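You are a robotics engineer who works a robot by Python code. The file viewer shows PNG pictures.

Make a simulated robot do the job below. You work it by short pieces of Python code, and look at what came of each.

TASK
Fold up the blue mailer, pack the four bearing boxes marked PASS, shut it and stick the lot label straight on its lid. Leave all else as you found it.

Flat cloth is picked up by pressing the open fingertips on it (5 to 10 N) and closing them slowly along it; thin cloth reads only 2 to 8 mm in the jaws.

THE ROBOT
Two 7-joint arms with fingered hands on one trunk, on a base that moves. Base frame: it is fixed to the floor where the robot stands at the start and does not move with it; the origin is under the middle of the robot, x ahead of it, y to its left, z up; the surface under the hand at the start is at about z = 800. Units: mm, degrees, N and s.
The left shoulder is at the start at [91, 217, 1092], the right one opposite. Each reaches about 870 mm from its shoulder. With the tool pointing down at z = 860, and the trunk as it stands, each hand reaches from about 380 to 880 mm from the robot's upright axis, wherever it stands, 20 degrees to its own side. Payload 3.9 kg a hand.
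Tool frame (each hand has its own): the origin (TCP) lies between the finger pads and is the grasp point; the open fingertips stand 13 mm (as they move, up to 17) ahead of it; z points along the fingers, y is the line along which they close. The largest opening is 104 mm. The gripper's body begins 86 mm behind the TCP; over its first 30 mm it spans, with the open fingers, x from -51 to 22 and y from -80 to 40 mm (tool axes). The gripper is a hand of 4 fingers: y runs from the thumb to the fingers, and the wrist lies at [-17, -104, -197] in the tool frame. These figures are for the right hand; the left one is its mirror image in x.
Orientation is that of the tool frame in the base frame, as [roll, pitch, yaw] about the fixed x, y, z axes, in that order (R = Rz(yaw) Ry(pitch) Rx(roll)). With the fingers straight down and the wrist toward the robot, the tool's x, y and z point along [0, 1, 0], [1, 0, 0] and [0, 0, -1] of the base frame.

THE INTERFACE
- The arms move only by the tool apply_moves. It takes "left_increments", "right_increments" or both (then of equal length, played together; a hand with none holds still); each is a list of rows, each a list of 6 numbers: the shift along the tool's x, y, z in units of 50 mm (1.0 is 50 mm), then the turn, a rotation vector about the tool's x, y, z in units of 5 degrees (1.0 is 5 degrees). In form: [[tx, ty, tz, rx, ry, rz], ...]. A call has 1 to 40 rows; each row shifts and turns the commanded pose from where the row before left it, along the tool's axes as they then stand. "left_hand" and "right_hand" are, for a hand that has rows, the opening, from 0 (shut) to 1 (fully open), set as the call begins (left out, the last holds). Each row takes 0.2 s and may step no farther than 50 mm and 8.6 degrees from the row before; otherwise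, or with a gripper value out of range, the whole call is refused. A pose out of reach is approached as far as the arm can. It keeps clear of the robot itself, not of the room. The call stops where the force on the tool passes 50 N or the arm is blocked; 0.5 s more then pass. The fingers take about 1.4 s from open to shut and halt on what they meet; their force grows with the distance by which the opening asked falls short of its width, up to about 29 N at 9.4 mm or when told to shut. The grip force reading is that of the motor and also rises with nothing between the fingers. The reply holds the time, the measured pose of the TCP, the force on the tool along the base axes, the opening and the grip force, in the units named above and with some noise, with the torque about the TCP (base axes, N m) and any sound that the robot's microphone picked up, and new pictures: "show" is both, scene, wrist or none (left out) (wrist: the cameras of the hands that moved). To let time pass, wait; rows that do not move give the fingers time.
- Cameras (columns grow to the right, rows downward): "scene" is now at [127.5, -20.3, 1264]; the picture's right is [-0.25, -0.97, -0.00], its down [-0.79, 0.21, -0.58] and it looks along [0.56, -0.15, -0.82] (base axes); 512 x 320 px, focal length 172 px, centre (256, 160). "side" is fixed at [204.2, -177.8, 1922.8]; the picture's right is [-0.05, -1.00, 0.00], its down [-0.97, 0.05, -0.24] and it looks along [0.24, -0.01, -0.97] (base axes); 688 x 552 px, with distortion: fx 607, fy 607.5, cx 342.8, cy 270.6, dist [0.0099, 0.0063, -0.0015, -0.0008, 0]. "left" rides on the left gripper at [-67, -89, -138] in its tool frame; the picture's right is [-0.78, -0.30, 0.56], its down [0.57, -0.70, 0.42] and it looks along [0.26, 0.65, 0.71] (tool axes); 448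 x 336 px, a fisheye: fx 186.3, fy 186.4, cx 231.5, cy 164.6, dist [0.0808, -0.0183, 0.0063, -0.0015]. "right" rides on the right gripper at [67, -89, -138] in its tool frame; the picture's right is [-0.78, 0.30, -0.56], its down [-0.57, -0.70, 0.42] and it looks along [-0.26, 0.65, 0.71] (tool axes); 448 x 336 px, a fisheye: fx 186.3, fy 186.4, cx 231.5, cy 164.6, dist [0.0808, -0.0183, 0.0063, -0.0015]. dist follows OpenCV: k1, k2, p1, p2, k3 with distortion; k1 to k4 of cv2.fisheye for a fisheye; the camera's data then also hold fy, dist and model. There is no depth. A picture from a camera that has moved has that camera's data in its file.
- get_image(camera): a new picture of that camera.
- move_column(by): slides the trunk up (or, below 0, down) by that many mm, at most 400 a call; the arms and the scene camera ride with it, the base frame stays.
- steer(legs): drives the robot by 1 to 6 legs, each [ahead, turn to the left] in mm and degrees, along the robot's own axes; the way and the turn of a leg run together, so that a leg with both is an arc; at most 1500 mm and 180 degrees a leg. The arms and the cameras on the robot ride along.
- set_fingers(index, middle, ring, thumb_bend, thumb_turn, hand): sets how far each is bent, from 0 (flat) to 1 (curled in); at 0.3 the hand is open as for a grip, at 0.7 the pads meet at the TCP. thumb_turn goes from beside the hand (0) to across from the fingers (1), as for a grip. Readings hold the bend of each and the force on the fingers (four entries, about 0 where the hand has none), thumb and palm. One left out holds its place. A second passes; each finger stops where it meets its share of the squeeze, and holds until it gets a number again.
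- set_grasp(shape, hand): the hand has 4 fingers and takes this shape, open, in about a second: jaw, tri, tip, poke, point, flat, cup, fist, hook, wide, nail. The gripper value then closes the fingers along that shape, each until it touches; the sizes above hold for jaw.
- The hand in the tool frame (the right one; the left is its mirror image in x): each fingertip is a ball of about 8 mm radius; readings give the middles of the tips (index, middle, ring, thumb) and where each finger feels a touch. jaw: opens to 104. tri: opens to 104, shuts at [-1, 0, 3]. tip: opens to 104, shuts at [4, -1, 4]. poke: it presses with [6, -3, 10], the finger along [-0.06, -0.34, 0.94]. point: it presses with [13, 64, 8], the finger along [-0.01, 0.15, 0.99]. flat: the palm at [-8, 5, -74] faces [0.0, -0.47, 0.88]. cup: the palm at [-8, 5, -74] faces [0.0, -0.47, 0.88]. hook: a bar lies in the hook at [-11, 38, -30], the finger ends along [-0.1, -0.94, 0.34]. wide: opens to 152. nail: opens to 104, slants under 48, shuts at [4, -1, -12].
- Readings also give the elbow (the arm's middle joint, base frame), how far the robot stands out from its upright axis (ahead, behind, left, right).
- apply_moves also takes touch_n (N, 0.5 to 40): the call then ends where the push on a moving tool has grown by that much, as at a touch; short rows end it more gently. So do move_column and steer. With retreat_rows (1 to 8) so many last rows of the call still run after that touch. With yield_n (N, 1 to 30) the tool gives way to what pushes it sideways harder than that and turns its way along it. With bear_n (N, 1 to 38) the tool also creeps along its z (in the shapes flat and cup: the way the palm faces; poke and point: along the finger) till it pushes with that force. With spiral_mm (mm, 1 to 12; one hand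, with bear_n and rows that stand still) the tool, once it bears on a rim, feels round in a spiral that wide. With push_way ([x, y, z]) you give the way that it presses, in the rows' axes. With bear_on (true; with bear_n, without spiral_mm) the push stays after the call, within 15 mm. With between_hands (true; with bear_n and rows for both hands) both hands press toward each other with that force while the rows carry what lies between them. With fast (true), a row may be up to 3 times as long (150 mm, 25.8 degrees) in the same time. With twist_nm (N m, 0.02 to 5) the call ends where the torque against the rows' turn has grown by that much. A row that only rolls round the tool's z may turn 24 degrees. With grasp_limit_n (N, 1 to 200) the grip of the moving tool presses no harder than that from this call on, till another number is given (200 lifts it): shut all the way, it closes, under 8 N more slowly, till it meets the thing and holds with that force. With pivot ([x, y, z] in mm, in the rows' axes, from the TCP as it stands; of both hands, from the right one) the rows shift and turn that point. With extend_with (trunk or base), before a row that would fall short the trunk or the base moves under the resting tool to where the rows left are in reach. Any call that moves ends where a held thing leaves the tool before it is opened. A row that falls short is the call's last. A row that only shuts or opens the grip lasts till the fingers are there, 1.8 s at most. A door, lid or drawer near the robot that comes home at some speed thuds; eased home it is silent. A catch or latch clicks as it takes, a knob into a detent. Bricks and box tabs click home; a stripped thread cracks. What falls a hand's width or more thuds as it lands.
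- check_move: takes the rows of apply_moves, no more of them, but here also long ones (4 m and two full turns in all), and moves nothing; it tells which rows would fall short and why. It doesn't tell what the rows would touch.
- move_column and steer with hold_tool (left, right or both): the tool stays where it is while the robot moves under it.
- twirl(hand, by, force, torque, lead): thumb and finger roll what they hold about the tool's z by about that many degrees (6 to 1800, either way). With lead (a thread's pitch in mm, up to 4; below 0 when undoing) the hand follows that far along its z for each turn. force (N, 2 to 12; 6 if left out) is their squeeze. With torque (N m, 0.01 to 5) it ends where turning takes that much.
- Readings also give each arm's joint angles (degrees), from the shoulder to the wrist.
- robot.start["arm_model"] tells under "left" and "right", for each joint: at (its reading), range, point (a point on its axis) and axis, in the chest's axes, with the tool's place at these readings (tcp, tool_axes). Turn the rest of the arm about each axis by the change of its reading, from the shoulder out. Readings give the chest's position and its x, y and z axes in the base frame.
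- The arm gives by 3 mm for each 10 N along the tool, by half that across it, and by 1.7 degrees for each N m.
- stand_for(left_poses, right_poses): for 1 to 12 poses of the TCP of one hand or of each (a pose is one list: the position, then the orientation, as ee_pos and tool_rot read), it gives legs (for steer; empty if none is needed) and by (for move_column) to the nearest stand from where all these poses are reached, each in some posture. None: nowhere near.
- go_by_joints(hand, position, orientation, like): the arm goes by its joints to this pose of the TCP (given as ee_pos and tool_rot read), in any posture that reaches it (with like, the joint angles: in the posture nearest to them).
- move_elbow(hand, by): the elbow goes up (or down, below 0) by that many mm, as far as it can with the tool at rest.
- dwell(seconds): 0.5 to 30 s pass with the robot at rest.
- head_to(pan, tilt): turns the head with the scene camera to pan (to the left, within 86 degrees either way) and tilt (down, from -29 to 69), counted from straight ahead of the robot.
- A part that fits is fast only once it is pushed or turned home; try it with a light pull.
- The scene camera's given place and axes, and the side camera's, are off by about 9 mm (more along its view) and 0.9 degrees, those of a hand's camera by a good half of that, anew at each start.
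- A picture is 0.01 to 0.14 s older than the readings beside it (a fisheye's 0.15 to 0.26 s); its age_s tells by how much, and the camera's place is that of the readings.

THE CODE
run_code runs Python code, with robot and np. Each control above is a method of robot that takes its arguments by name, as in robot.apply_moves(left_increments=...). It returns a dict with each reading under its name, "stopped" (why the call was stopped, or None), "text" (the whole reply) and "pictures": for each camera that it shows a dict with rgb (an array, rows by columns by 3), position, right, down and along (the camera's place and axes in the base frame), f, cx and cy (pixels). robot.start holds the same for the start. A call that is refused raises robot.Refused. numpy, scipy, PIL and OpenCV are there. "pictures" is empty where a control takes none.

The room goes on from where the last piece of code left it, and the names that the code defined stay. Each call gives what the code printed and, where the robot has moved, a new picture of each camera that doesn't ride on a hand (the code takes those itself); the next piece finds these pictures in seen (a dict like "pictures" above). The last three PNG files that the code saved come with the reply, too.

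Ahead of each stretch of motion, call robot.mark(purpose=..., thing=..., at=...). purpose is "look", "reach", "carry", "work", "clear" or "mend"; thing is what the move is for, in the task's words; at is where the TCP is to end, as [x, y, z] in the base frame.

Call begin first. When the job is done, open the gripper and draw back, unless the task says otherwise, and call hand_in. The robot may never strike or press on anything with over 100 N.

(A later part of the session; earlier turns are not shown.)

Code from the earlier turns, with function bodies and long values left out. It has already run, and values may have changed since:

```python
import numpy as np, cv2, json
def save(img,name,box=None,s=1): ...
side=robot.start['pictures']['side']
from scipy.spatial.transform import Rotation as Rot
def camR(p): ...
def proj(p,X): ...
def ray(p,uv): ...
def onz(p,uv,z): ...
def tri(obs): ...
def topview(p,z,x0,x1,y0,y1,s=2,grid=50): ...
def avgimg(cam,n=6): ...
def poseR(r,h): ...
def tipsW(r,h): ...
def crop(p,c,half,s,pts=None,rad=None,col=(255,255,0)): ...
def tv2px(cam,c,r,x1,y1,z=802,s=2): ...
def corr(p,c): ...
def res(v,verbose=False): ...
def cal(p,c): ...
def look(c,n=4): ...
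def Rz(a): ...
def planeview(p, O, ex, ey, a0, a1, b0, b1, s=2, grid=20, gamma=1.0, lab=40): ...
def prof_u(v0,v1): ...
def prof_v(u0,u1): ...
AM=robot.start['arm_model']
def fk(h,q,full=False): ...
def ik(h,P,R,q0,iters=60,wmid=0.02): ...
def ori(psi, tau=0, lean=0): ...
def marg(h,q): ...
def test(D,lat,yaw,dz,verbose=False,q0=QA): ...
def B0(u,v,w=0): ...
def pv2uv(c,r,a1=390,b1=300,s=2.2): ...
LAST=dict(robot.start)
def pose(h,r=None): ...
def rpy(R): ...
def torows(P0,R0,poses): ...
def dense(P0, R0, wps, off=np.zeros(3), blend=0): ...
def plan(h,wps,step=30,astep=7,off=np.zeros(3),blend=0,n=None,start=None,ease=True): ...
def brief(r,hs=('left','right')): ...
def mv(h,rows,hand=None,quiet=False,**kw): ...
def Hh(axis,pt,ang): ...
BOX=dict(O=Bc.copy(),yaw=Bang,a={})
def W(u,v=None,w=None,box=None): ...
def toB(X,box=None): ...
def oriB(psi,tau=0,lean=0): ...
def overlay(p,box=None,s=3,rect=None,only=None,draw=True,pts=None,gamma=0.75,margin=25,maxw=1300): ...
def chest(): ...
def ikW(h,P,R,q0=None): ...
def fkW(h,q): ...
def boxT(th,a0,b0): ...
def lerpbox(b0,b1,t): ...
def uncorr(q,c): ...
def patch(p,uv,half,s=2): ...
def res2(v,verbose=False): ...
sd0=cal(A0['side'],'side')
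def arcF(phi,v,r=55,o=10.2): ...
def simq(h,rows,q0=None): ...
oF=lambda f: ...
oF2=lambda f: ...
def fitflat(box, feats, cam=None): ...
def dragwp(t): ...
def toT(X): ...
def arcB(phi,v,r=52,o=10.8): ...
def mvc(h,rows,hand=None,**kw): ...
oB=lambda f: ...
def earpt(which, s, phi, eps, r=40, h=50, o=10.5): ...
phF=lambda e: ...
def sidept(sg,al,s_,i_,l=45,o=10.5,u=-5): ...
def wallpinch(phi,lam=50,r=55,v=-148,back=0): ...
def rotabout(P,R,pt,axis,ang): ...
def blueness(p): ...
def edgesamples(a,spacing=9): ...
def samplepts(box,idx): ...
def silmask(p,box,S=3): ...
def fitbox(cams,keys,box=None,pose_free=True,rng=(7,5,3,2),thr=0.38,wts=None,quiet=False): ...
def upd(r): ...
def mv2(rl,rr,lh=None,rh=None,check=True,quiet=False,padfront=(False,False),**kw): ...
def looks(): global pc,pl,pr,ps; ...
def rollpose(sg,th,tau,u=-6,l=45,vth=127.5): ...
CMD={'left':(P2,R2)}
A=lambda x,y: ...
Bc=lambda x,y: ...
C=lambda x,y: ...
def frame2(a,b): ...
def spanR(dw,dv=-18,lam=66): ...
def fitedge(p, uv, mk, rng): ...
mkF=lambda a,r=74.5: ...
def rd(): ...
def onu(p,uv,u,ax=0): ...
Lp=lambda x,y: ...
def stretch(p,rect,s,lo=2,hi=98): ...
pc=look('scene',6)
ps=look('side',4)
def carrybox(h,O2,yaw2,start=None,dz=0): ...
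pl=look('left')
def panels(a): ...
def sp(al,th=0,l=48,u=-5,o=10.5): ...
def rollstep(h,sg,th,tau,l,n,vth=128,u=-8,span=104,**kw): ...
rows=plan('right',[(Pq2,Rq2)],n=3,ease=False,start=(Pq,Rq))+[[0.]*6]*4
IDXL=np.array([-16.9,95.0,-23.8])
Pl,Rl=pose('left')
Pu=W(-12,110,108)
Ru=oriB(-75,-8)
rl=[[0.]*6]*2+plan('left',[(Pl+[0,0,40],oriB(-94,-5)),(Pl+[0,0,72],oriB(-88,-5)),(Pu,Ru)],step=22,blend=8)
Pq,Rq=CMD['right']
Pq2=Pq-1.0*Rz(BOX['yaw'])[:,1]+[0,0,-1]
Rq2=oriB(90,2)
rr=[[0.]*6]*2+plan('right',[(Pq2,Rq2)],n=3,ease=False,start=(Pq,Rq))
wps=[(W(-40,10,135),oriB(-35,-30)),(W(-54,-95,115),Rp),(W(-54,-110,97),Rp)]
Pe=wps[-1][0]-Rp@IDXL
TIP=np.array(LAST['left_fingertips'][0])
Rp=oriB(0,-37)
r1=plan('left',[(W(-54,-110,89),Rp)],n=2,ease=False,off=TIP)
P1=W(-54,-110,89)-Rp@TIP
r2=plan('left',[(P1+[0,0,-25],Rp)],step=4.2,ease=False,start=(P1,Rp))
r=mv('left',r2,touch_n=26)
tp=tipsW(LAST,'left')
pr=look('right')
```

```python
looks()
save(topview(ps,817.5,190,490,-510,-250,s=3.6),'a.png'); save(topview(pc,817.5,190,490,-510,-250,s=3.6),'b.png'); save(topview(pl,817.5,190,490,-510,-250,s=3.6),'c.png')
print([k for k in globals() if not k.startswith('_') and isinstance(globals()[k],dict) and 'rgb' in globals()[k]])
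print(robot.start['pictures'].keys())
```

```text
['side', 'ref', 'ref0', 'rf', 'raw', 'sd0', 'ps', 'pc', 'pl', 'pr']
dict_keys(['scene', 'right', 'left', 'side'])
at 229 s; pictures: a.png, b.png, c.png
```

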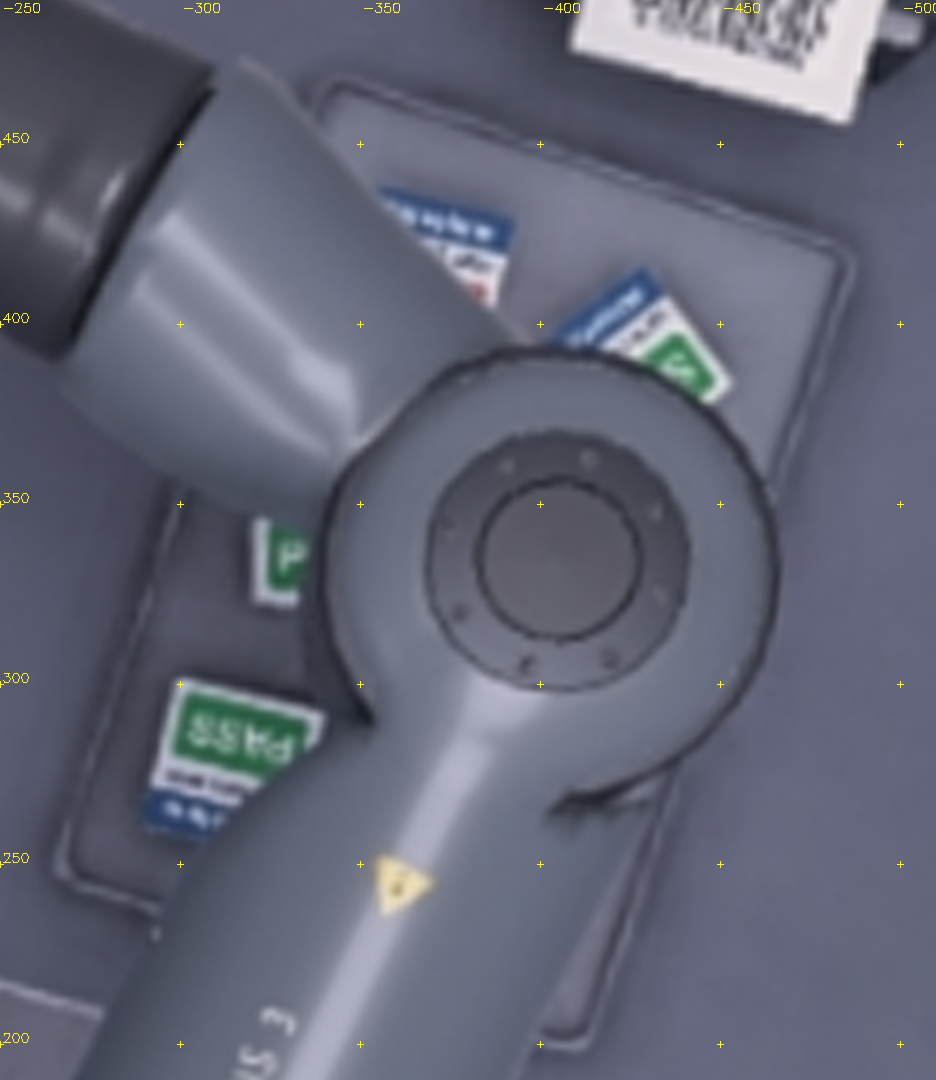

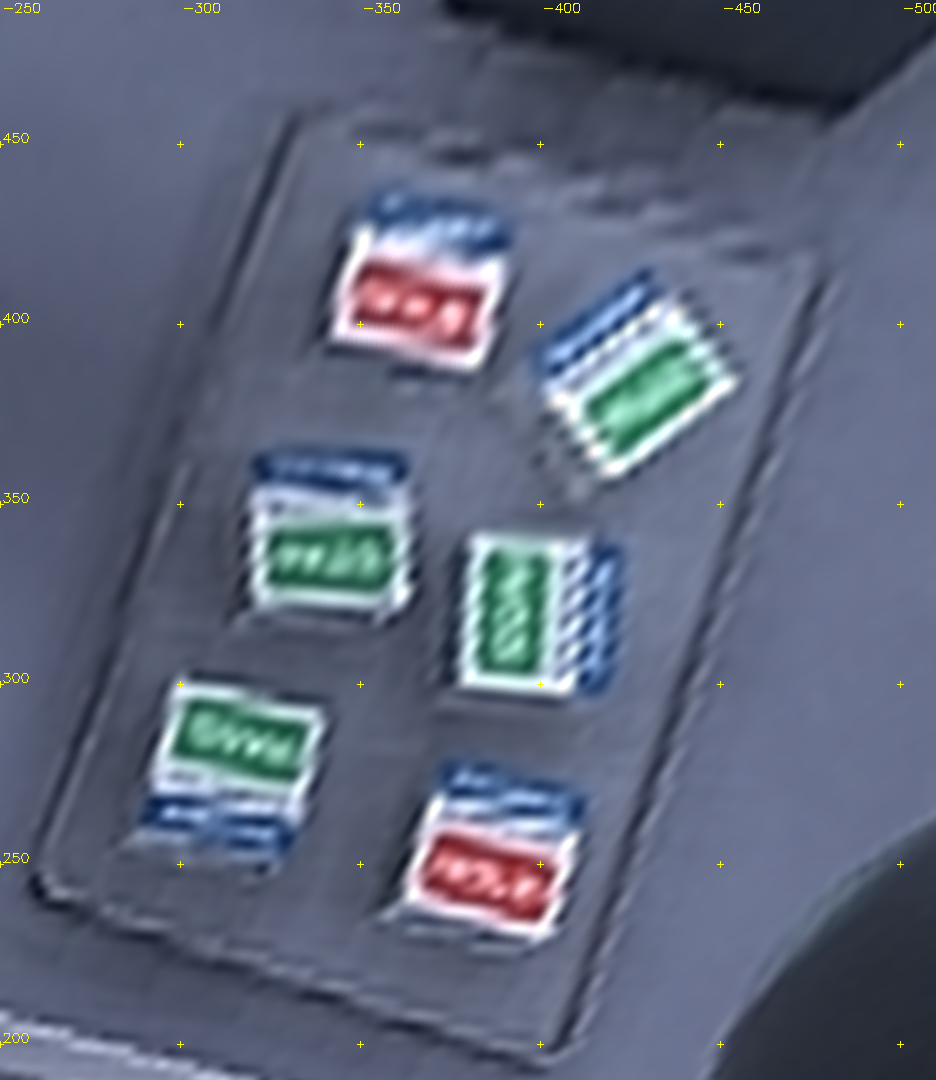

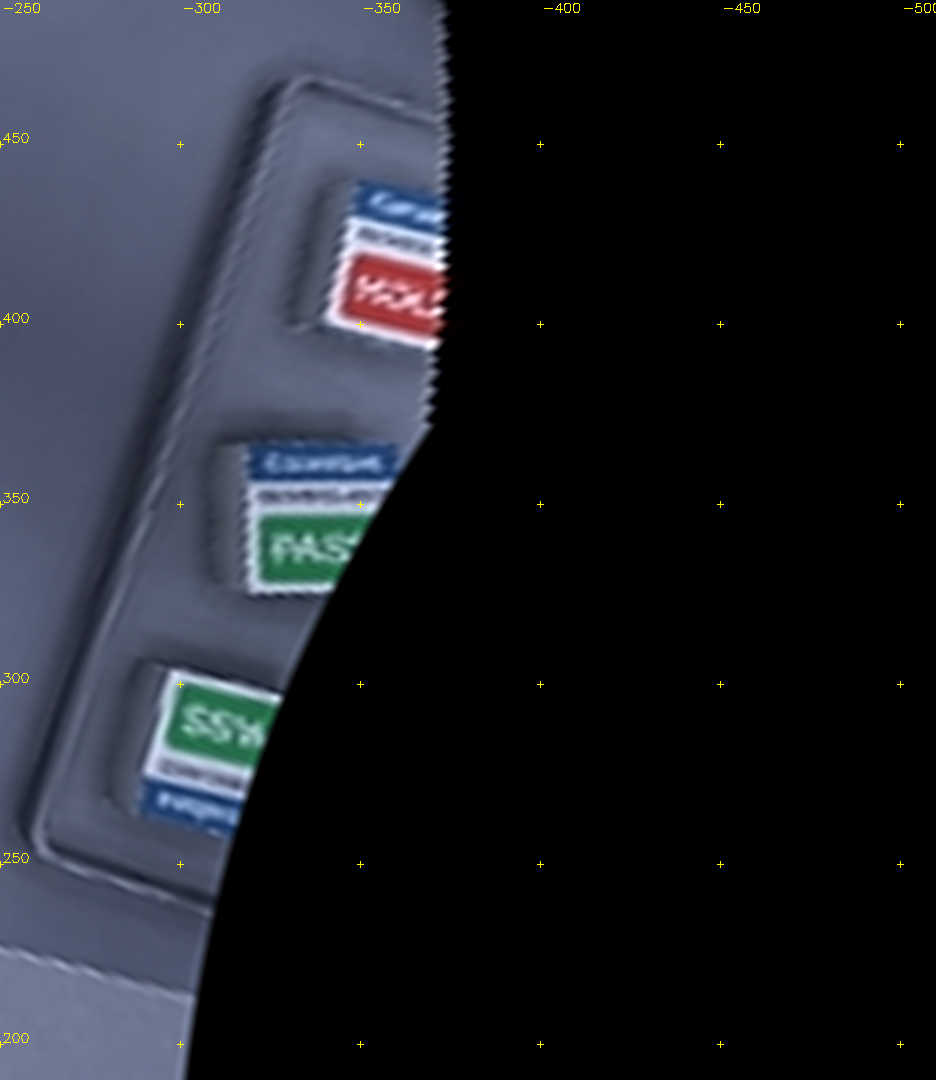

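```python
looks()
save(overlay(ps,draw=False,rect=(0,0,688,552),s=2),'a.png')
save(overlay(pc,draw=False,rect=(0,0,512,320),s=2.6),'b.png')
```

```text
at 229 s; pictures: a.png, b.png
```

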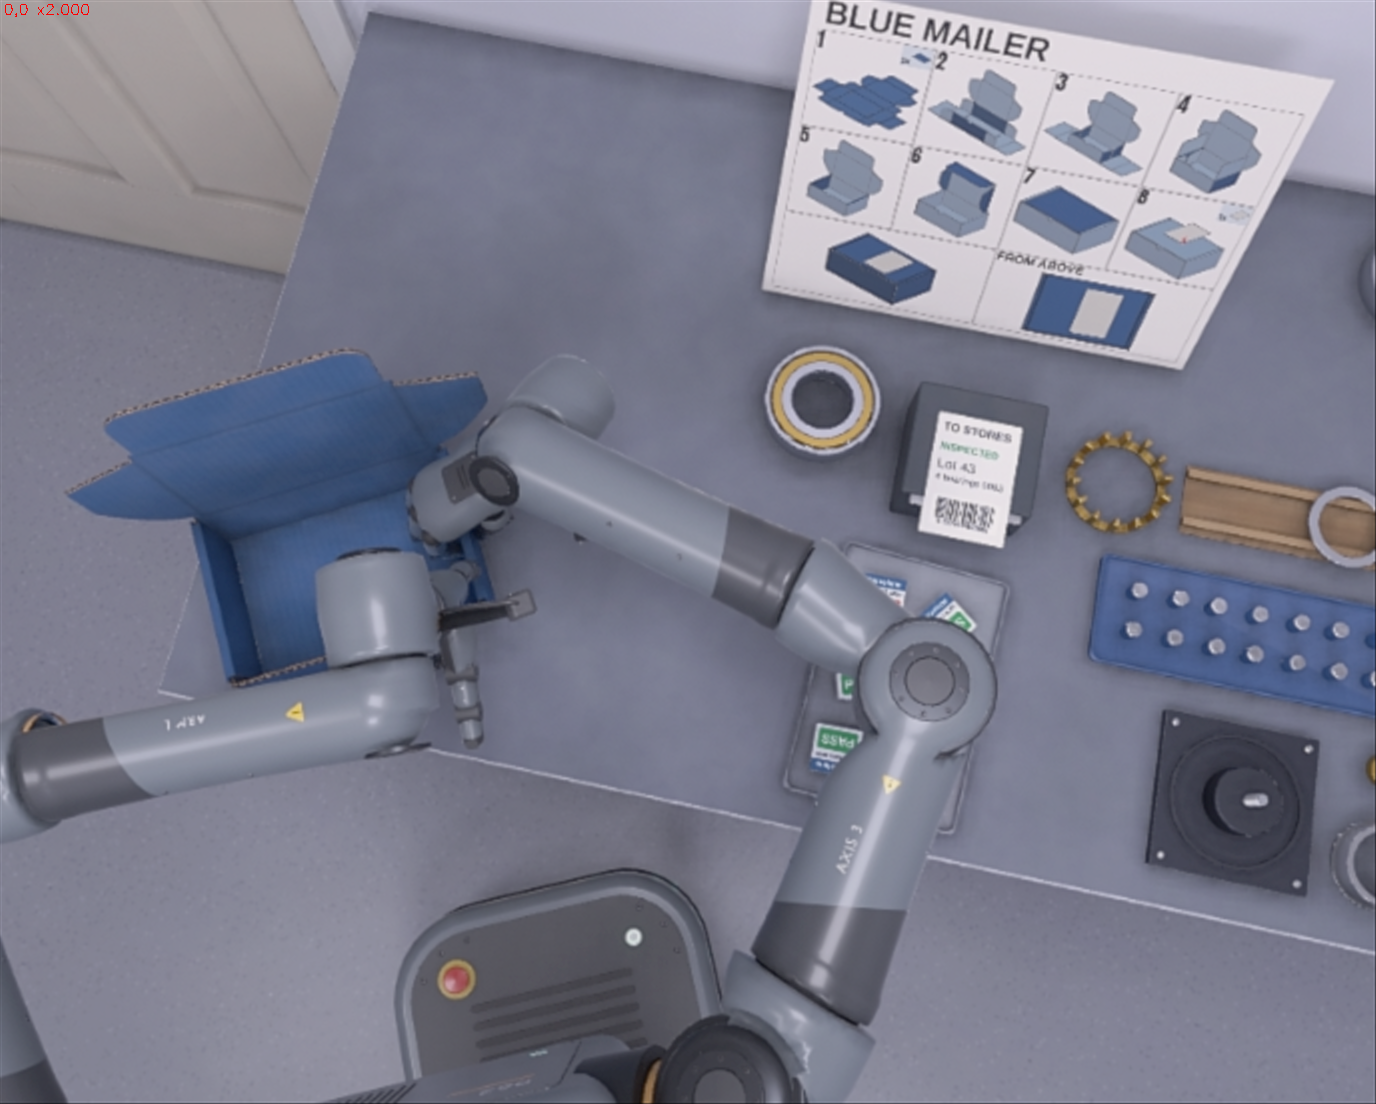

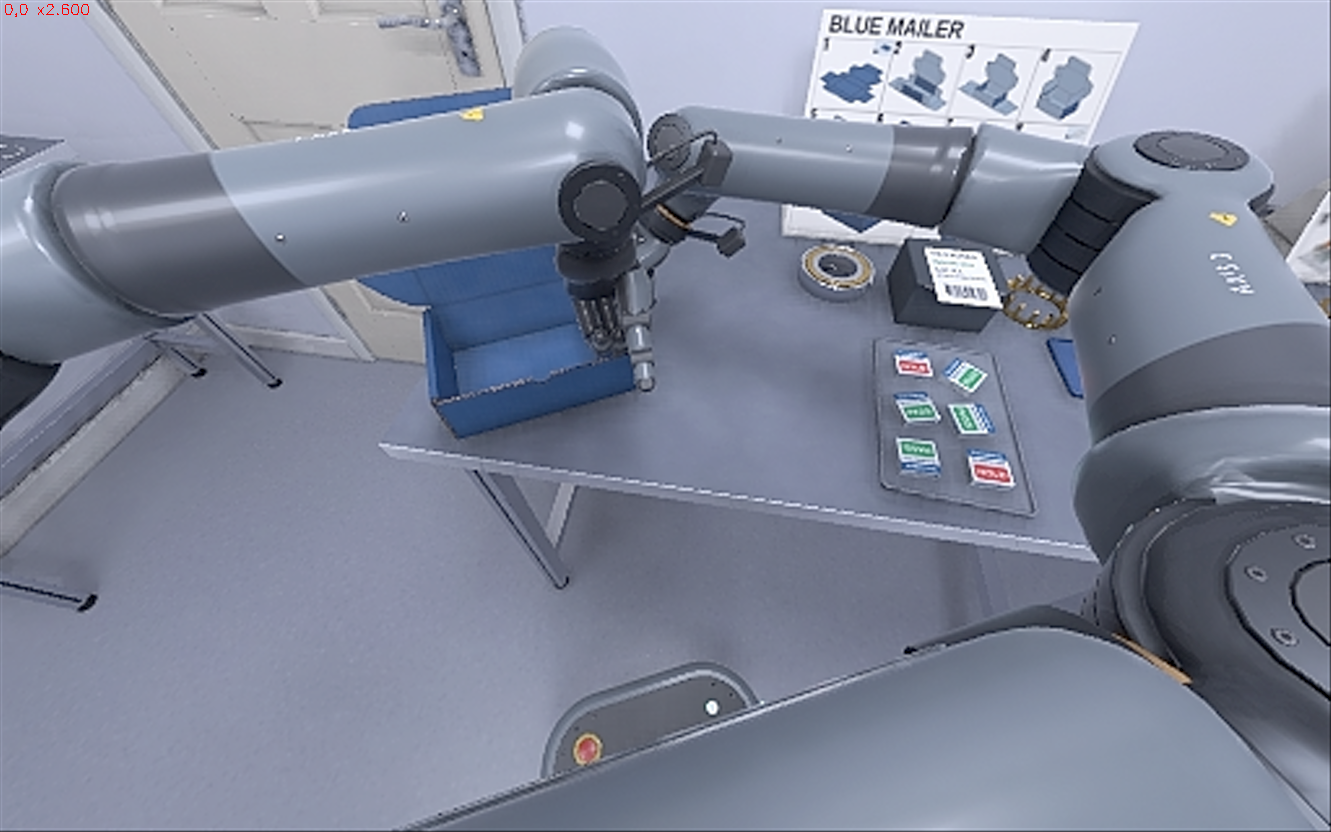

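```python
am=robot.start['arm_model']
for h in ('left','right'):
    print(h, am[h] if not isinstance(am[h],dict) else {k:v for k,v in am[h].items()})
print({k:v for k,v in LAST.items() if k!='text'})
save(stretch(ps,(375,0,675,190),4.5),'a.png')
```

```text
left {'at': [91.23, 51.49, -57.49, 88.83, -110.49, 88.12, -125.24], 'range': [[-66.0, 170.0], [-23.0, 147.0], [-147.0, 147.0], [2.0, 144.0], [-164.0, 164.0], [-115.0, 115.0], [-172.0, 172.0]], 'point': [[69.8, 153.7, 0.1], [90.4, 217.0, 20.1], [162.0, 263.2, 36.0], [343.0, 346.5, 82.6], [419.7, 273.8, 122.9], [490.9, 49.2, 167.1], [524.0, 49.1, 123.2]], 'axis': [[0.0, -0.9554, -0.2954], [-0.0216, -0.2953, 0.9552], [-0.8259, -0.5331, -0.1836], [0.3211, -0.1771, -0.9303], [-0.4803, 0.8162, -0.3211], [0.6522, 0.5772, 0.4915], [-0.6019, 0.0002, 0.7986]], 'slides': [False, False, False, False, False, False, False], 'tcp': [595.3, 32.3, -29.4], 'tool_axes': [[0.0, 1.0, -0.0003], [1.0, 0.0, 0.0001], [0.0001, -0.0003, -1.0]]}
right {'at': [2.68, 73.29, 47.46, 122.64, 84.04, -107.39, 21.26], 'range': [[-66.0, 170.0], [-23.0, 147.0], [-147.0, 147.0], [2.0, 144.0], [-164.0, 164.0], [-115.0, 115.0], [-172.0, 172.0]], 'point': [[69.8, -153.4, 0.1], [70.8, -222.9, 0.1], [73.1, -306.0, -24.8], [97.6, -505.9, -60.9], [166.5, -495.4, 28.2], [307.2, -472.6, 221.0], [340.3, -472.6, 177.0]], 'axis': [[0.0, -0.9553, 0.2956], [-0.9989, -0.0138, -0.0449], [0.0262, -0.9576, -0.2868], [-0.7624, -0.2047, 0.6139], [0.5303, 0.346, 0.774], [0.2896, -0.932, 0.2182], [0.6019, 0.0, -0.7986]], 'slides': [False, False, False, False, False, False, False], 'tcp': [411.7, -455.8, 24.4], 'tool_axes': [[0.0, 1.0, 0.0], [1.0, 0.0, 0.0], [0.0, 0.0, -1.0]]}
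{'stopped': None, 'time': 228.6, 'left_ee_pos': [352.4, -5.0, 916.1], 'left_tool_rot': [-146.7, 1.1, 104.4], 'left_wrist_force': [-8.4, -0.5, 20.4], 'left_torque': [0.18, -1.77, 0.1], 'left_finger_gap': 155.6, 'left_grip_force': 10.8, 'left_shape': 'fingers', 'left_bend': [0.01, 0.9, 0.9, 0.06, 1.0], 'left_finger forces': [21.1, 0.0, 0.0, 0.0, 0.1, 0.0], 'left_fingertips': [[-15.7, 94.5, -23.1], [10.9, -13.0, -38.3], [28.8, -17.6, -42.3], [6.8, -73.1, -6.4]], 'left_touch': [[-14.8, 101.7, -20.9], None, None, None], 'left_joint angles': [87.3, 38.1, -67.9, 112.7, 91.7, -92.6, 96.5], 'left_elbow': [233.2, 344.4, 1110.4], 'right_ee_pos': [490.2, 8.2, 832.5], 'right_tool_rot': [178.3, 0.2, -163.8], 'right_wrist_force': [3.0, -0.9, -2.5], 'right_torque': [-0.01, -0.03, -0.02], 'right_finger_gap': 11.0, 'right_grip_force': 7.9, 'right_shape': 'wide', 'right_bend': [0.66, 0.66, 0.65, 0.68, 1.0], 'right_finger forces': [1.3, 1.9, 0.0, 0.0, 3.9, 0.0], 'right_fingertips': [[8.6, 15.2, 3.3], [-10.5, 14.6, 2.6], [-30.1, 14.9, 0.2], [-0.6, -8.1, 1.7]], 'right_touch': [[7.8, 7.4, 2.7], [-11.9, 8.7, 3.2], None, [-1.0, -2.4, 1.9]], 'right_joint angles': [74.3, 59.1, -71.6, 94.5, 121.3, -60.0, -55.8], 'right_elbow': [299.6, -343.8, 1085.5], "left joints allow a turn about the tool's z of": [160.0, -20.0], 'trunk travel left (down, up)': [-523.0, 417.0], 'robot x, y, heading': [-78.3, -6.1, 10.0], 'stands out': [644.0, 240.0, 348.0, 469.0], 'chest position': [-83.6, -6.1, 1069.9], 'chest axes': [[0.9848, 0.1737, 0.0027], [-0.1737, 0.9848, -0.0004], [-0.0028, 0.0, 1.0]], 'head pan, tilt': [-14.7, 54.6], 'heard': 'click, click'}
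at 229 s; pictures: a.png
```

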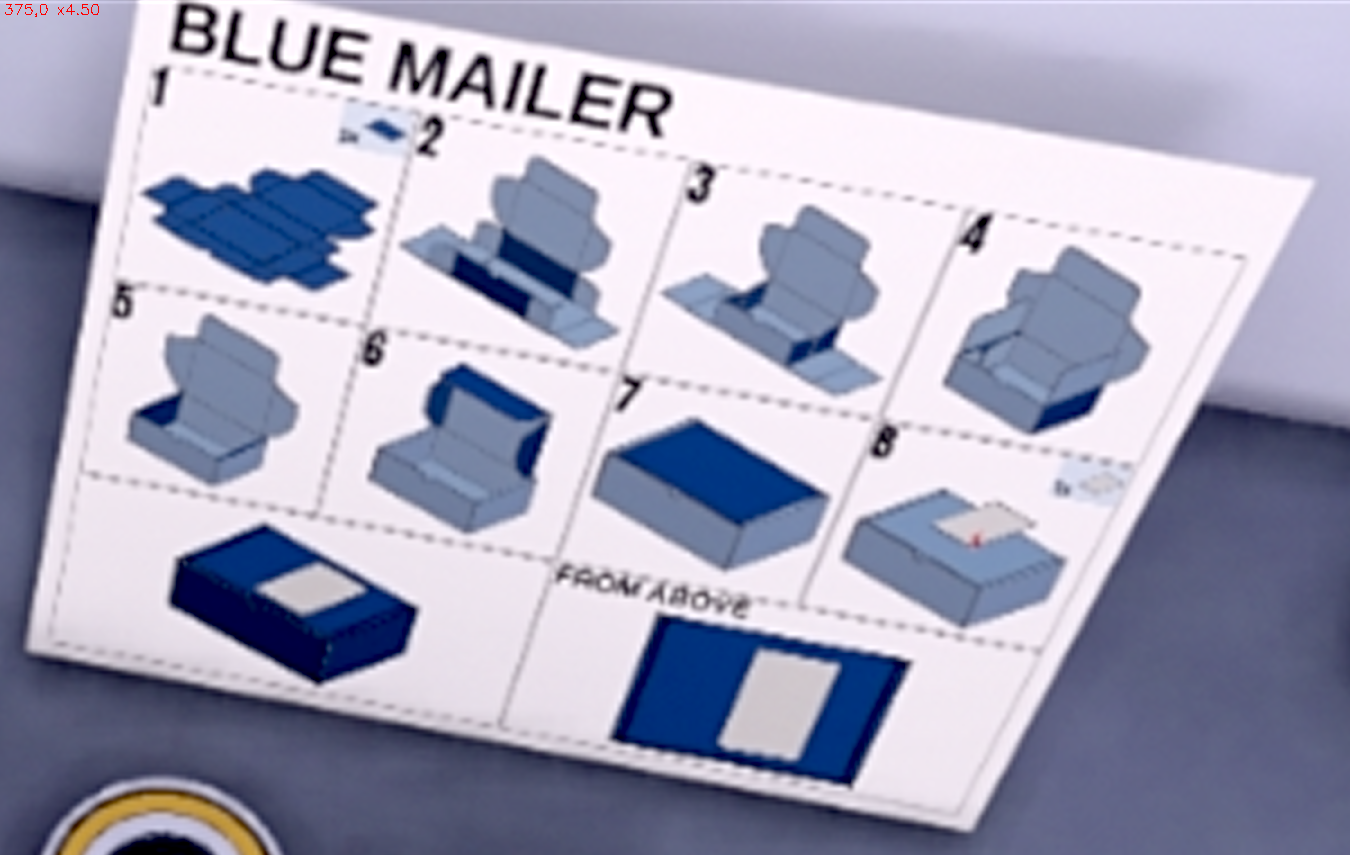

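```python
def chestAt(base):
    x,y,hd,dz=base; return np.array([x,y,1069.9+dz])+Rz(hd)@np.array([-5.3,0,0]),Rz(hd)
def ikB(h,P,R,q0,base,it=80):
    c,A=chestAt(base); return ik(h,A.T@(P-c),A.T@R,q0,it)
def bestq(h,P,R,base,seeds=None):
    seeds=seeds or [np.array(AM[h]['at']),np.array(LAST[h+'_joint angles'])]+[np.array([60,60,a,100,b,c,0.]) for a in (-60,0,50) for b,c in ((90,-60),(-90,60),(0,40))]
    out=[]
    for s in seeds:
        q,e,ea=ikB(h,P,R,s,base)
        if e<2 and ea<1: out.append((round(marg(h,q)),q.round()))
    return sorted(out,key=lambda t:-t[0])
def lidframe(box,th,B=None):
    # returns hinge point, r (along lid), n (inner normal, forward) in box coordinates; th = lid angle from the back wall
    Bq=np.radians(B if B is not None else box['a']['B']); H=np.array([74+74.5*np.cos(Bq),0,74.5*np.sin(Bq)])
    t=Bq+np.radians(th); r=np.array([np.cos(t),0,np.sin(t)]); n=np.array([-np.sin(t),0,np.cos(t)]); return H,r,n
def flappose(box,s,al,th,d=46,rr=103,pitch=45,tilt=-20,B=None):
    H,r,n=lidframe(box,th,B); a=np.radians(al); ev=np.array([0,s,0.])
    dd=ev*np.cos(a)+n*np.sin(a); no=-n*np.cos(a)+ev*np.sin(a)   # along flap, outer normal
    X=H+ev*104.5+r*rr+dd*d; p=np.radians(pitch); z=-(dd*np.cos(p)+r*np.sin(p)); y=no; x=np.cross(y,z)
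    R=Rz(box['yaw'])@np.c_[x,y,z]@Rot.from_euler('x',-tilt,degrees=True).as_matrix()
    return W(X,box=box)-R@np.array([0,0,3.5]),R
def tuckpose(box,s,be,th,d=45,vv=84,diag=0,tilt=0,B=None):
    H,r,n=lidframe(box,th,B); a=np.radians(be); ev=np.array([0,s,0.])
    dd=r*np.cos(a)+n*np.sin(a); no=-n*np.cos(a)+r*np.sin(a)
    X=H+r*144.5+dd*d+ev*vv; p=np.radians(diag); z=-(ev*np.cos(p)+dd*np.sin(p)); y=no; x=np.cross(y,z)
    R=Rz(box['yaw'])@np.c_[x,y,z]@Rot.from_euler('x',-tilt,degrees=True).as_matrix()
    return W(X,box=box)-R@np.array([0,0,3.5]),R
def chain(h,poses,base,q0):
    q=q0; out=[]
    for P,R in poses:
        q,e,ea=ikB(h,P,R,q,base); out.append((round(marg(h,q)),round(e)))
    return out,q.round()
qL=np.array(LAST['left_joint angles']); qR=np.array(LAST['right_joint angles'])
PB={'P4':(276,-314.5,77),'P1':(343,-342,2),'P3':(318.5,-400.5,88),'P2':(386,-426,126),'P2b':(386,-426,36),'P4b':(276,-314.5,-13)}
for base in [(-78.3,-6.1,10,0),(-78.3,-6.1,-8,0),(-78.3,-6.1,-15,0)]:
    print('base',base)
    for k,(x,y,ps_) in PB.items():
        o,q=chain('right',[(np.array([x,y,900.]),ori(ps_)),(np.array([x,y,815.]),ori(ps_))],base,qR); print(' ',k,o,q)
    for D in (550,590):
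        bx=dict(O=np.r_[np.array(base[:2])+D*np.array([np.cos(np.radians(base[2])),np.sin(np.radians(base[2]))]),802.3],yaw=base[2],a=BOX['a'])
        print(' D',D,bx['O'].round())
        print('  place',chain('right',[(W(u,v,12,box=bx),ori(90+bx['yaw'])) for u in (18,-30) for v in (33,-33)],base,qR))
        for h,s,q0 in (('left',1,qL),('right',-1,qR)):
            print('  flap',h,chain(h,[flappose(bx,s,al,5) for al in (0,30,60,92)]+[flappose(bx,s,92,th) for th in (25,52)],base,q0))
        print('  tuck',chain('right',[tuckpose(bx,-1,be,5) for be in (0,30,60,90,110)],base,qR))
```

```text
base (-78.3, -6.1, 10, 0)
  P4 [(2, 4), (5, 0)] [ 75. 138. -99. 139. 136. -48. -76.]
  P1 [(2, 95), (2, 20)] [ 32. 140. -84. 142.  -2. -12. 112.]
  P3 [(14, 0), (20, 0)] [  81.  127. -104.  115.  142.  -65.  -95.]
  P2 [(15, 0), (23, 0)] [  38.  102.  -54.   91.  136.  -92. -120.]
  P2b [(10, 0), (17, 0)] [  75.  130. -101.  121.  128.  -32.  -44.]
  P4b [(2, 181), (2, 134)] [ 28. 145. -90. 142. -13. -25. 130.]
 D 550 [463.  89. 802.]
  place ([(53, 0), (48, 0), (40, 0), (36, 0)], array([ 55.,  52., -53., 108.,  93., -64., -32.]))
  flap left ([(46, 0), (23, 0), (12, 0), (7, 0), (19, 0), (2, 1)], array([-12.,   9., -37., 116., -85., -53., 170.]))
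  flap right ([(51, 0), (23, 0), (12, 0), (7, 0), (19, 0), (2, 1)], array([-12.,   9., -37., 116., -85., -53., 170.]))
  tuck ([(31, 0), (34, 0), (29, 0), (28, 0), (14, 0)], array([  41.,   10.,   21.,   68.,  129., -101.,  -85.]))
 D 590 [503.  96. 802.]
  place ([(49, 0), (44, 0), (49, 0), (47, 0)], array([ 57.,  46., -51.,  97.,  94., -68., -37.]))
  flap left ([(43, 0), (32, 0), (21, 0), (9, 0), (20, 0), (2, 0)], array([ -6.,   5., -33., 110., -83., -51., 170.]))
  flap right ([(47, 0), (32, 0), (20, 0), (9, 0), (20, 0), (2, 0)], array([ -6.,   5., -33., 110., -83., -51., 170.]))
  tuck ([(41, 0), (40, 0), (29, 0), (24, 0), (9, 0)], array([  52.,   12.,   25.,   49.,  124., -106.,  -91.]))
base (-78.3, -6.1, -8, 0)
  P4 [(11, 0), (12, 0)] [ 54. 107. -66. 132. 130. -48. -64.]
  P1 [(2, 41), (2, 0)] [ 33. 107. -58. 142.  42. -38.  67.]
  P3 [(25, 0), (36, 0)] [ 22.  89. -25. 108. 125. -76. -77.]
  P2 [(9, 0), (15, 0)] [  64.   72.  -64.   78.  125. -100. -113.]
  P2b [(28, 0), (29, 0)] [ 42. 101. -55. 115. 112. -38. -27.]
  P4b [(2, 275), (2, 189)] [ 46. 125. -80. 142.  24. -45.  93.]
 D 550 [466. -83. 802.]
  place ([(53, 0), (48, 0), (40, 0), (36, 0)], array([ 55.,  52., -53., 108.,  93., -64., -32.]))
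  flap left ([(46, 0), (23, 0), (12, 0), (7, 0), (19, 0), (2, 1)], array([-12.,   9., -37., 116., -85., -53., 170.]))
  flap right ([(51, 0), (23, 0), (12, 0), (7, 0), (19, 0), (2, 1)], array([-12.,   9., -37., 116., -85., -53., 170.]))
  tuck ([(31, 0), (34, 0), (29, 0), (28, 0), (14, 0)], array([  41.,   10.,   21.,   68.,  129., -101.,  -85.]))
 D 590 [506. -88. 802.]
  place ([(49, 0), (44, 0), (49, 0), (47, 0)], array([ 57.,  46., -51.,  97.,  94., -68., -37.]))
  flap left ([(43, 0), (32, 0), (21, 0), (9, 0), (20, 0), (2, 0)], array([ -6.,   5., -33., 110., -83., -51., 170.]))
  flap right ([(47, 0), (32, 0), (20, 0), (9, 0), (20, 0), (2, 0)], array([ -6.,   5., -33., 110., -83., -51., 170.]))
  tuck ([(41, 0), (40, 0), (29, 0), (24, 0), (9, 0)], array([  52.,   12.,   25.,   49.,  124., -106.,  -91.]))
base (-78.3, -6.1, -15, 0)
  P4 [(16, 0), (16, 0)] [ 29.  87. -33. 128. 115. -61. -53.]
  P1 [(3, 0), (7, 0)] [ 42.  92. -61. 137.  45. -47.  59.]
  P3 [(31, 0), (33, 0)] [ 35.  76. -33. 104. 117. -82. -73.]
  P2 [(8, 0), (13, 0)] [  71.   59.  -69.   70.  123. -102. -114.]
  P2b [(32, 0), (34, 0)] [ 41.  85. -47. 110. 101. -47. -22.]
  P4b [(2, 187), (2, 89)] [ 14.  95. -39. 142.  31. -62.  80.]
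 D 550 [ 453. -148.  802.]
  place ([(53, 0), (48, 0), (40, 0), (36, 0)], array([ 55.,  52., -53., 108.,  93., -64., -32.]))
  flap left ([(46, 0), (23, 0), (12, 0), (7, 0), (19, 0), (2, 1)], array([-12.,   9., -37., 116., -85., -53., 170.]))
  flap right ([(51, 0), (23, 0), (12, 0), (7, 0), (19, 0), (2, 1)], array([-12.,   9., -37., 116., -85., -53., 170.]))
  tuck ([(31, 0), (34, 0), (29, 0), (28, 0), (14, 0)], array([  41.,   10.,   21.,   68.,  129., -101.,  -85.]))
 D 590 [ 492. -159.  802.]
  place ([(49, 0), (44, 0), (49, 0), (47, 0)], array([ 57.,  46., -51.,  97.,  94., -68., -37.]))
  flap left ([(43, 0), (32, 0), (21, 0), (9, 0), (20, 0), (2, 0)], array([ -6.,   5., -33., 110., -83., -51., 170.]))
  flap right ([(47, 0), (32, 0), (20, 0), (9, 0), (20, 0), (2, 0)], array([ -6.,   5., -33., 110., -83., -51., 170.]))
  tuck ([(41, 0), (40, 0), (29, 0), (24, 0), (9, 0)], array([  52.,   12.,   25.,   49.,  124., -106.,  -91.]))
at 229 s; pictures: none, as the robot has not moved
```

```python
rng_=np.random.default_rng(0)
def allq(h,P,R,base,n=14):
    rg=np.array(AM[h]['range']); out=[]
    for i in range(n):
        s=rg.mean(1)+(rng_.random(7)-0.5)*(rg[:,1]-rg[:,0])*0.7
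        q,e,ea=ikB(h,P,R,s,base,120)
        if e<2 and ea<1 and not any(np.abs(q-o[1]).max()<15 for o in out): out.append((round(marg(h,q)),q.round()))
    return sorted(out,key=lambda t:-t[0])
base=(-78.3,-6.1,-15,0); D=600
bx=dict(O=np.r_[np.array(base[:2])+D*np.array([np.cos(np.radians(base[2])),np.sin(np.radians(base[2]))]),802.3],yaw=base[2],a=BOX['a'])
for al,th in ((0,5),(45,5),(92,5),(92,52)):
    P,R=flappose(bx,1,al,th); print(al,th,toB(P,bx).round(),'wrist',toB(P+R@np.array([17,-104,-197]),bx).round())
    for m,q in allq('left',P,R,base)[:4]:
        c,A=chestAt(base); el=c+A@fk('left',q,True)[2][3]
        print('   ',m,q,'elbow',toB(el,bx).round())
```

```text
0 5 [ 76. 153. 180.] wrist [ 42. 321. 323.]
    37 [ 58.  48. -24.  76.  93. -78.  35.] elbow [-288.  385.  211.]
    15 [ 105.   -3.  110.   56.  -47. -100.  -19.] elbow [-242.  127.  331.]
    5 [ 103.   62. -123.   65.   -1.   52.  167.] elbow [-295.  383.  379.]
    5 [  61.   48.  -32.   53.  -78.   77. -167.] elbow [-281.  379.  220.]
45 5 [ 42. 140. 179.] wrist [-103.  237.  319.]
    45 [  62.   76.  -50.   99. -103.   51.  -87.] elbow [-359.  463.  288.]
    28 [ 38.  50. -22. 116.  47. -75. 101.] elbow [-348.  416.  144.]
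    26 [ 47.  68. -38. 118.  55. -61. 112.] elbow [-360.  459.  225.]
    4 [-52. 143.  46. 112.  69. -20. 135.] elbow [-392.  404.  435.]
92 5 [ 27. 104. 178.] wrist [-144.   68.  317.]
    37 [ 111.   59.  -97.  103. -115.   78.  -10.] elbow [-295.  354.  422.]
    10 [  37.   -8.  -17.  105.  -34. -105.  111.] elbow [-345.  153.   52.]
    7 [ 34. -16.   2. 118. 141. 102. -94.] elbow [-364.  126.   48.]
92 52 [-33. 104. 108.] wrist [-251.   68.   77.]
    15 [ -3.  11. -28. 129. 119.  56. -33.] elbow [-525.  265.  -20.]
    10 [  59.   51.  -97.  116.  -29. -105. -151.] elbow [-300.  390.  188.]
    6 [ 125.    8. -141.  111. -135.   95.   78.] elbow [-274.  110.  416.]
    2 [ -5.   5. -32. 108. -82. -50. 170.] elbow [-536.  233.  -23.]
at 229 s; pictures: none, as the robot has not moved
```

```python
def flappath(bx,s,pitch=50,t0=5,t1=-27,th0=8,th1=38,d=44,n=7,slip=0):
    ps_=[flappose(bx,s,al,th0,d=d,pitch=pitch,tilt=t0+(t1-t0)*al/96) for al in np.linspace(0,96,n)]
    ps_+=[flappose(bx,s,96,th0+(th1-th0)*k,d=d,pitch=pitch+slip*k,tilt=t1) for k in (0.33,0.66,1)]
    return ps_
for dz in (0,-100,80):
  for D in (600,650):
    base=(-78.3,-6.1,-15,dz)
    bx=dict(O=np.r_[np.array(base[:2])+D*np.array([np.cos(np.radians(base[2])),np.sin(np.radians(base[2]))]),802.3],yaw=base[2],a=BOX['a'])
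    pp=flappath(bx,1)
    o,q=chain('left',pp,base,np.array([58,48,-24,76,93,-78,35.])); c,A=chestAt(base)
    print(dz,D,'A',[m for m,e in o],max(e for m,e in o),q,'elbow',toB(c+A@fk('left',q,True)[2][3],bx).round(),'wrist',toB(pp[-1][0]+pp[-1][1]@np.array([17,-104,-197]),bx).round())
    o,q=chain('left',pp,base,np.array([62,76,-50,99,-103,51,-130.]))
    print(dz,D,'B',[m for m,e in o],max(e for m,e in o),q,'elbow',toB(c+A@fk('left',q,True)[2][3],bx).round())
```

```text
0 600 A [36, 30, 25, 23, 20, 8, 9, 18, 20, 21] 0 [  3.  -2. -31. 119. -50. -66. 133.] elbow [-495.  197.  -19.] wrist [-238.   82.  178.]
0 600 B [27, 48, 41, 37, 36, 37, 40, 30, 23, 18] 0 [ 121.   46. -122.  123. -146.   83.   44.] elbow [-282.  290.  450.]
0 650 A [49, 42, 37, 35, 25, 14, 13, 20, 21, 21] 0 [ 12.  -2. -27. 110. -46. -64. 135.] elbow [-499.  196.  -10.] wrist [-238.   82.  178.]
0 650 B [20, 51, 54, 49, 47, 48, 43, 38, 25, 16] 0 [ 116.   47. -119.  114. -148.   78.   38.] elbow [-324.  300.  430.]
-100 600 A [39, 32, 27, 24, 23, 17, 6, 5, 17, 20] 0 [ 19.  -3. -29. 123. -43. -83. 123.] elbow [-417.  186.  -97.] wrist [-238.   82.  178.]
-100 600 B [30, 52, 46, 42, 41, 40, 35, 33, 24, 17] 0 [ 120.   64. -105.  127. -140.   84.   23.] elbow [-324.  366.  352.]
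-100 650 A [52, 44, 39, 35, 29, 19, 5, 11, 20, 21] 0 [ 26.  -2. -24. 114. -39. -79. 126.] elbow [-434.  189.  -81.] wrist [-238.   82.  178.]
-100 650 B [23, 49, 58, 54, 50, 43, 38, 40, 34, 22] 0 [ 117.   61. -104.  117. -142.   78.   19.] elbow [-360.  357.  342.]
80 600 A [38, 32, 28, 27, 26, 21, 18, 20, 21, 20] 0 [ -6.  -3. -30. 111. -58. -52. 143.] elbow [-540.  193.   59.] wrist [-238.   82.  178.]
80 600 B [23, 48, 41, 35, 35, 36, 39, 29, 19, 15] 0 [ 118.   28. -132.  115. -146.   82.   61.] elbow [-254.  211.  499.]
80 650 A [51, 44, 40, 38, 30, 25, 20, 21, 21, 19] 0 [  3.  -4. -26. 102. -55. -52. 143.] elbow [-544.  189.   62.] wrist [-238.   82.  178.]
80 650 B [14, 53, 48, 39, 38, 40, 44, 30, 19, 14] 0 [ 113.   32. -129.  107. -150.   77.   52.] elbow [-296.  236.  480.]
at 229 s; pictures: none, as the robot has not moved
```

```python
def boxAhead(base,D,lat=0,dy=0):
    return dict(O=np.r_[np.array(base[:2])+Rz(base[2])[:2,:2]@np.array([D,lat]),802.3],yaw=base[2]+dy,a=BOX['a'])
base0=(-78.3,-6.1,10,0)
for D in (600,640):
  for t1 in (-27,-22):
    bx=boxAhead(base0,D); rows={}
    for h,s in (('left',1),('right',-1)):
        P,R=pose(h); pp=flappath(bx,s,t1=t1)
        mid=(W(-20,s*200,250,box=bx),ori(10,0))
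        rows[h]=torows(P,R,[(P+np.array([0,0,120])+(np.array([0,80,0]) if s>0 else np.array([0,-40,0])),R),mid]+pp)
    t=robot.check_move(left_increments=rows['left'],right_increments=rows['right'])
    print(D,t1,t['text'][:700]); 
print(t.keys())
```

```text
600 -27 every row is in reach
left fingertips at the last pose, as now bent (base frame): [[479.0, 293.0, 923.0], [437.0, 190.0, 922.0], [427.0, 185.0, 907.0], [457.0, 124.0, 928.0]]
right fingertips at the last pose, as now bent (base frame): [[527.0, -16.0, 939.0], [521.0, -14.0, 921.0], [514.0, -16.0, 902.0], [512.0, 3.0, 935.0]]
600 -22 every row is in reach
left fingertips at the last pose, as now bent (base frame): [[471.0, 293.0, 926.0], [437.0, 186.0, 922.0], [428.0, 181.0, 907.0], [463.0, 122.0, 927.0]]
right fingertips at the last pose, as now bent (base frame): [[526.0, -17.0, 940.0], [520.0, -15.0, 921.0], [513.0, -16.0, 903.0], [512.0, 4.0, 935.0]]
640 -27 every row is in reach
left fingertips at the last pose, as now bent (base frame): [[518.0, 300.0, 921.0], [476.0, 197.0, 919.0], [466.0, 192.0, 904.0], [496.0, 131.0, 926.0]]
right fingertips at the last pose, as now bent (base frame): [[566.0, -9.0, 939.0], [561.0, -7.0, 921.0], [553.0, -9.0, 902.0], [551.0, 10.0, 935.0]]
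640 -22 every row is in reach
left fingertips at the last pose, as now bent (base frame): [[510.0, 300.0, 923.0], [477.0, 193.0, 920.0], [467.0, 188.0, 904.0], [502.0, 129.0, 924.0]]
right fingertips at the last pose, as now bent (base frame): [[565.0, -9.0, 939.0], [560.0, -8.0, 921.0], [552.0, -9.0, 903.0], [552.0, 11.0, 935.0]]
dict_keys(['stopped', 'text', 'every row is in reach', 'left fingertips at the last pose, as now bent (base frame)', 'right fingertips at the last pose, as now bent (base frame)', 'pictures'])
at 229 s; pictures: scene, side
```

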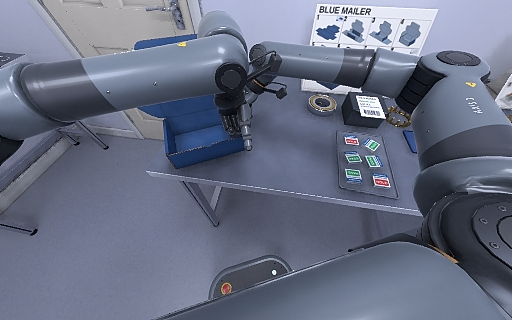

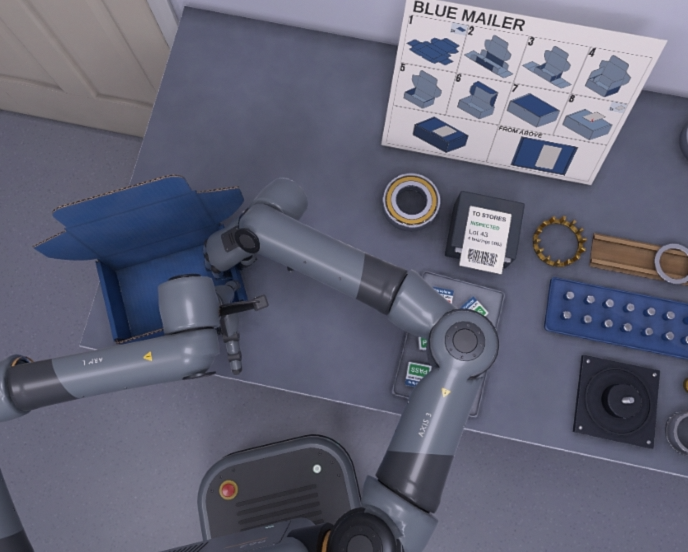

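```python
print(type(sd0), sd0.keys() if isinstance(sd0,dict) else None)
pc=look('scene',8)
a=topview(sd0 if 'rgb' in sd0 else side,817.5,180,490,-510,-240,s=3.2)
b=topview(pc,817.5,180,490,-510,-240,s=3.2)
save(np.hstack([a,b]),'a.png')
```

```text
<class 'dict'> dict_keys(['position', 'right', 'down', 'along', 'f', 'cx', 'cy', 'fy', 'dist', 'model', 'age_s', 'rgb'])
at 229 s; pictures: a.png
```

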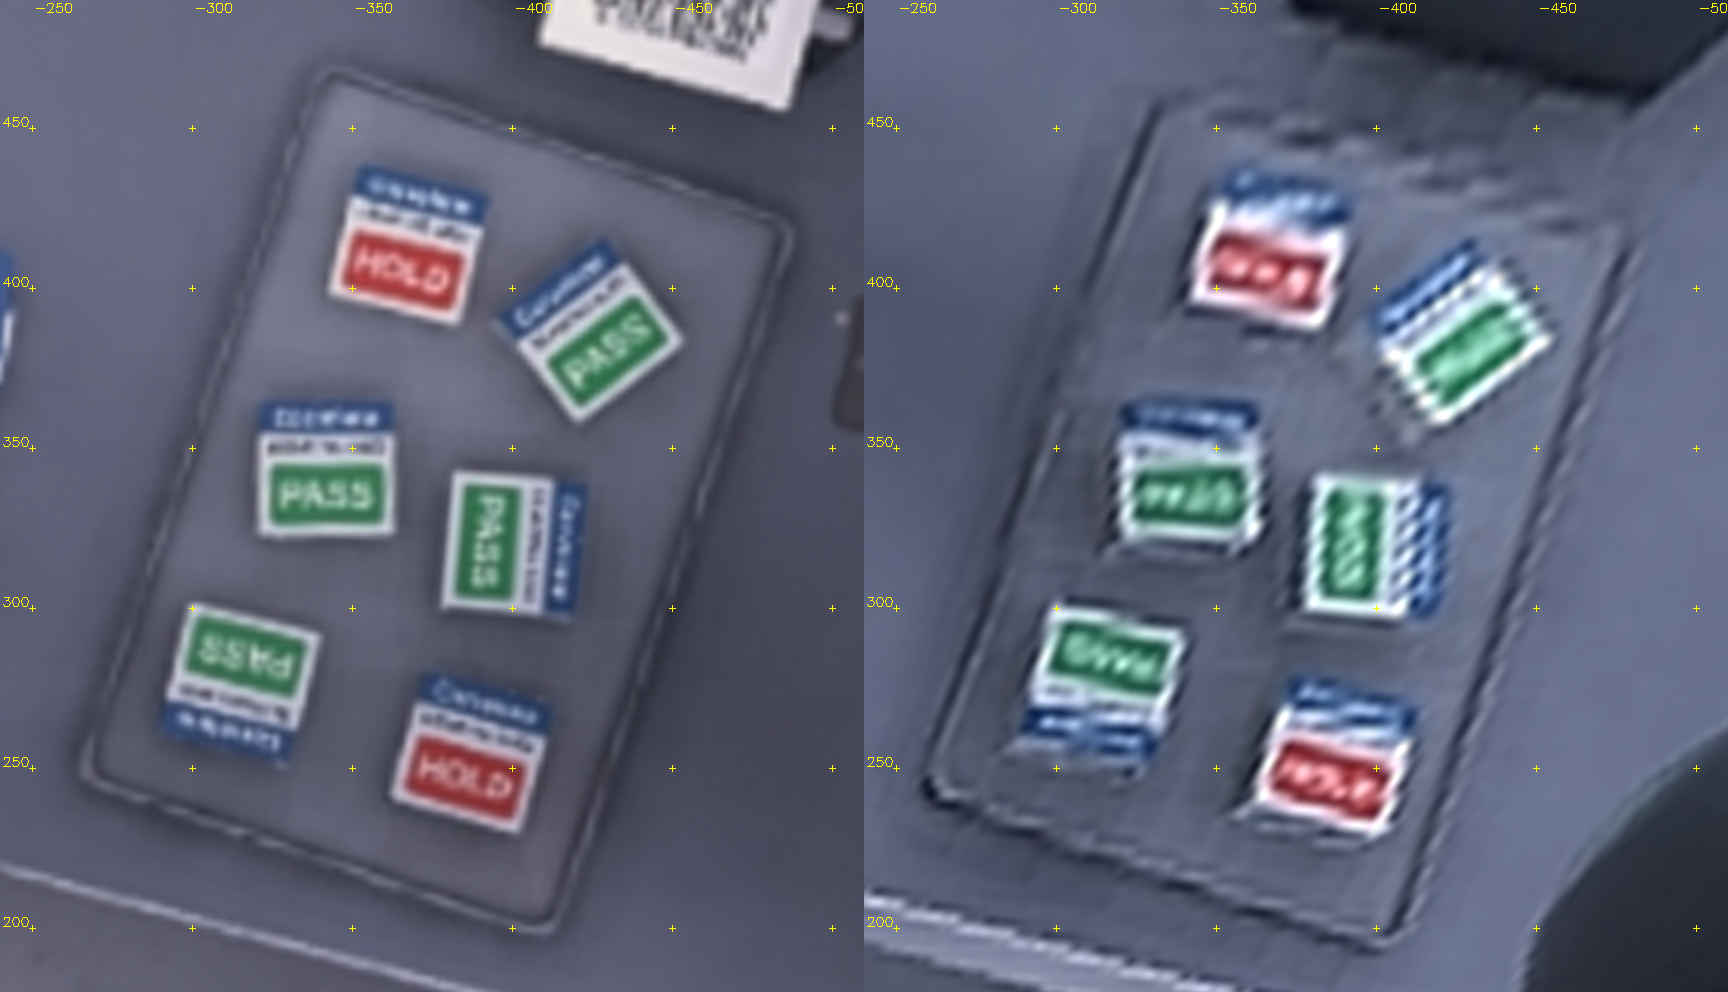

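```python
P,R=CMD['left']
print(toB(P).round(1), toB(pose('left')[0]).round(1))
Pn=P+np.array([0,0,75.])+Rz(BOX['yaw'])@np.array([-12,10,0.])
rows=plan('left',[(P+np.array([0,0,22.]),R),(Pn,R)],step=22,blend=8,start=(P,R))
robot.mark(purpose='clear',thing='blue mailer',at=[float(x) for x in Pn])
r=mvc('left',rows); CMD['left']=(Pn,R)
brief(r,('right',))
looks(); fitbox([ps,pc],['B','lid','F'])
save(overlay(ps),'a.png')
```

```text
[-133.4  -94.3  102.7] [-134.   -94.7  113.8]
t=230.3 stopped=None
left pos [338.7, 3.6, 981.9] rot [-143.2, 0.2, 104.4] F [0.6, 0.2, 0.6] T [0.04, 0.02, 0.02] gap 156.7 grip 0.0 ff [0.0, 0.0, 0.0, 0.0, 0.1, 0.0] q [91, 40, -61, 111, 102, -100, 96]
right_touch: [[8.4, 7.8, 3.9], [-11.8, 7.5, 3.1], None, [-0.6, -1.1, 2.4]]
left joints allow a turn about the tool's z of: [160.0, -50.0]
t=230.3 stopped=None
right pos [493.8, 9.0, 831.1] rot [178.3, 0.1, -163.7] F [0.2, 0.0, 0.3] T [0.04, -0.01, 0.07] gap 10.9 grip 8.1 ff [1.5, 2.4, 0.1, 0.0, 4.7, 0.1] q [74, 59, -72, 95, 121, -60, -56]
right_touch: [[8.4, 7.8, 3.9], [-11.8, 7.5, 3.1], None, [-0.6, -1.1, 2.4]]
left joints allow a turn about the tool's z of: [160.0, -50.0]
O [458.7 119.7] yaw 14.69 {'B': np.float64(84.8), 'lid': np.float64(2.1), 'F': np.float64(86.0)} n [126, 129] med 0.62
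at 230 s; pictures: scene, side, a.png
```

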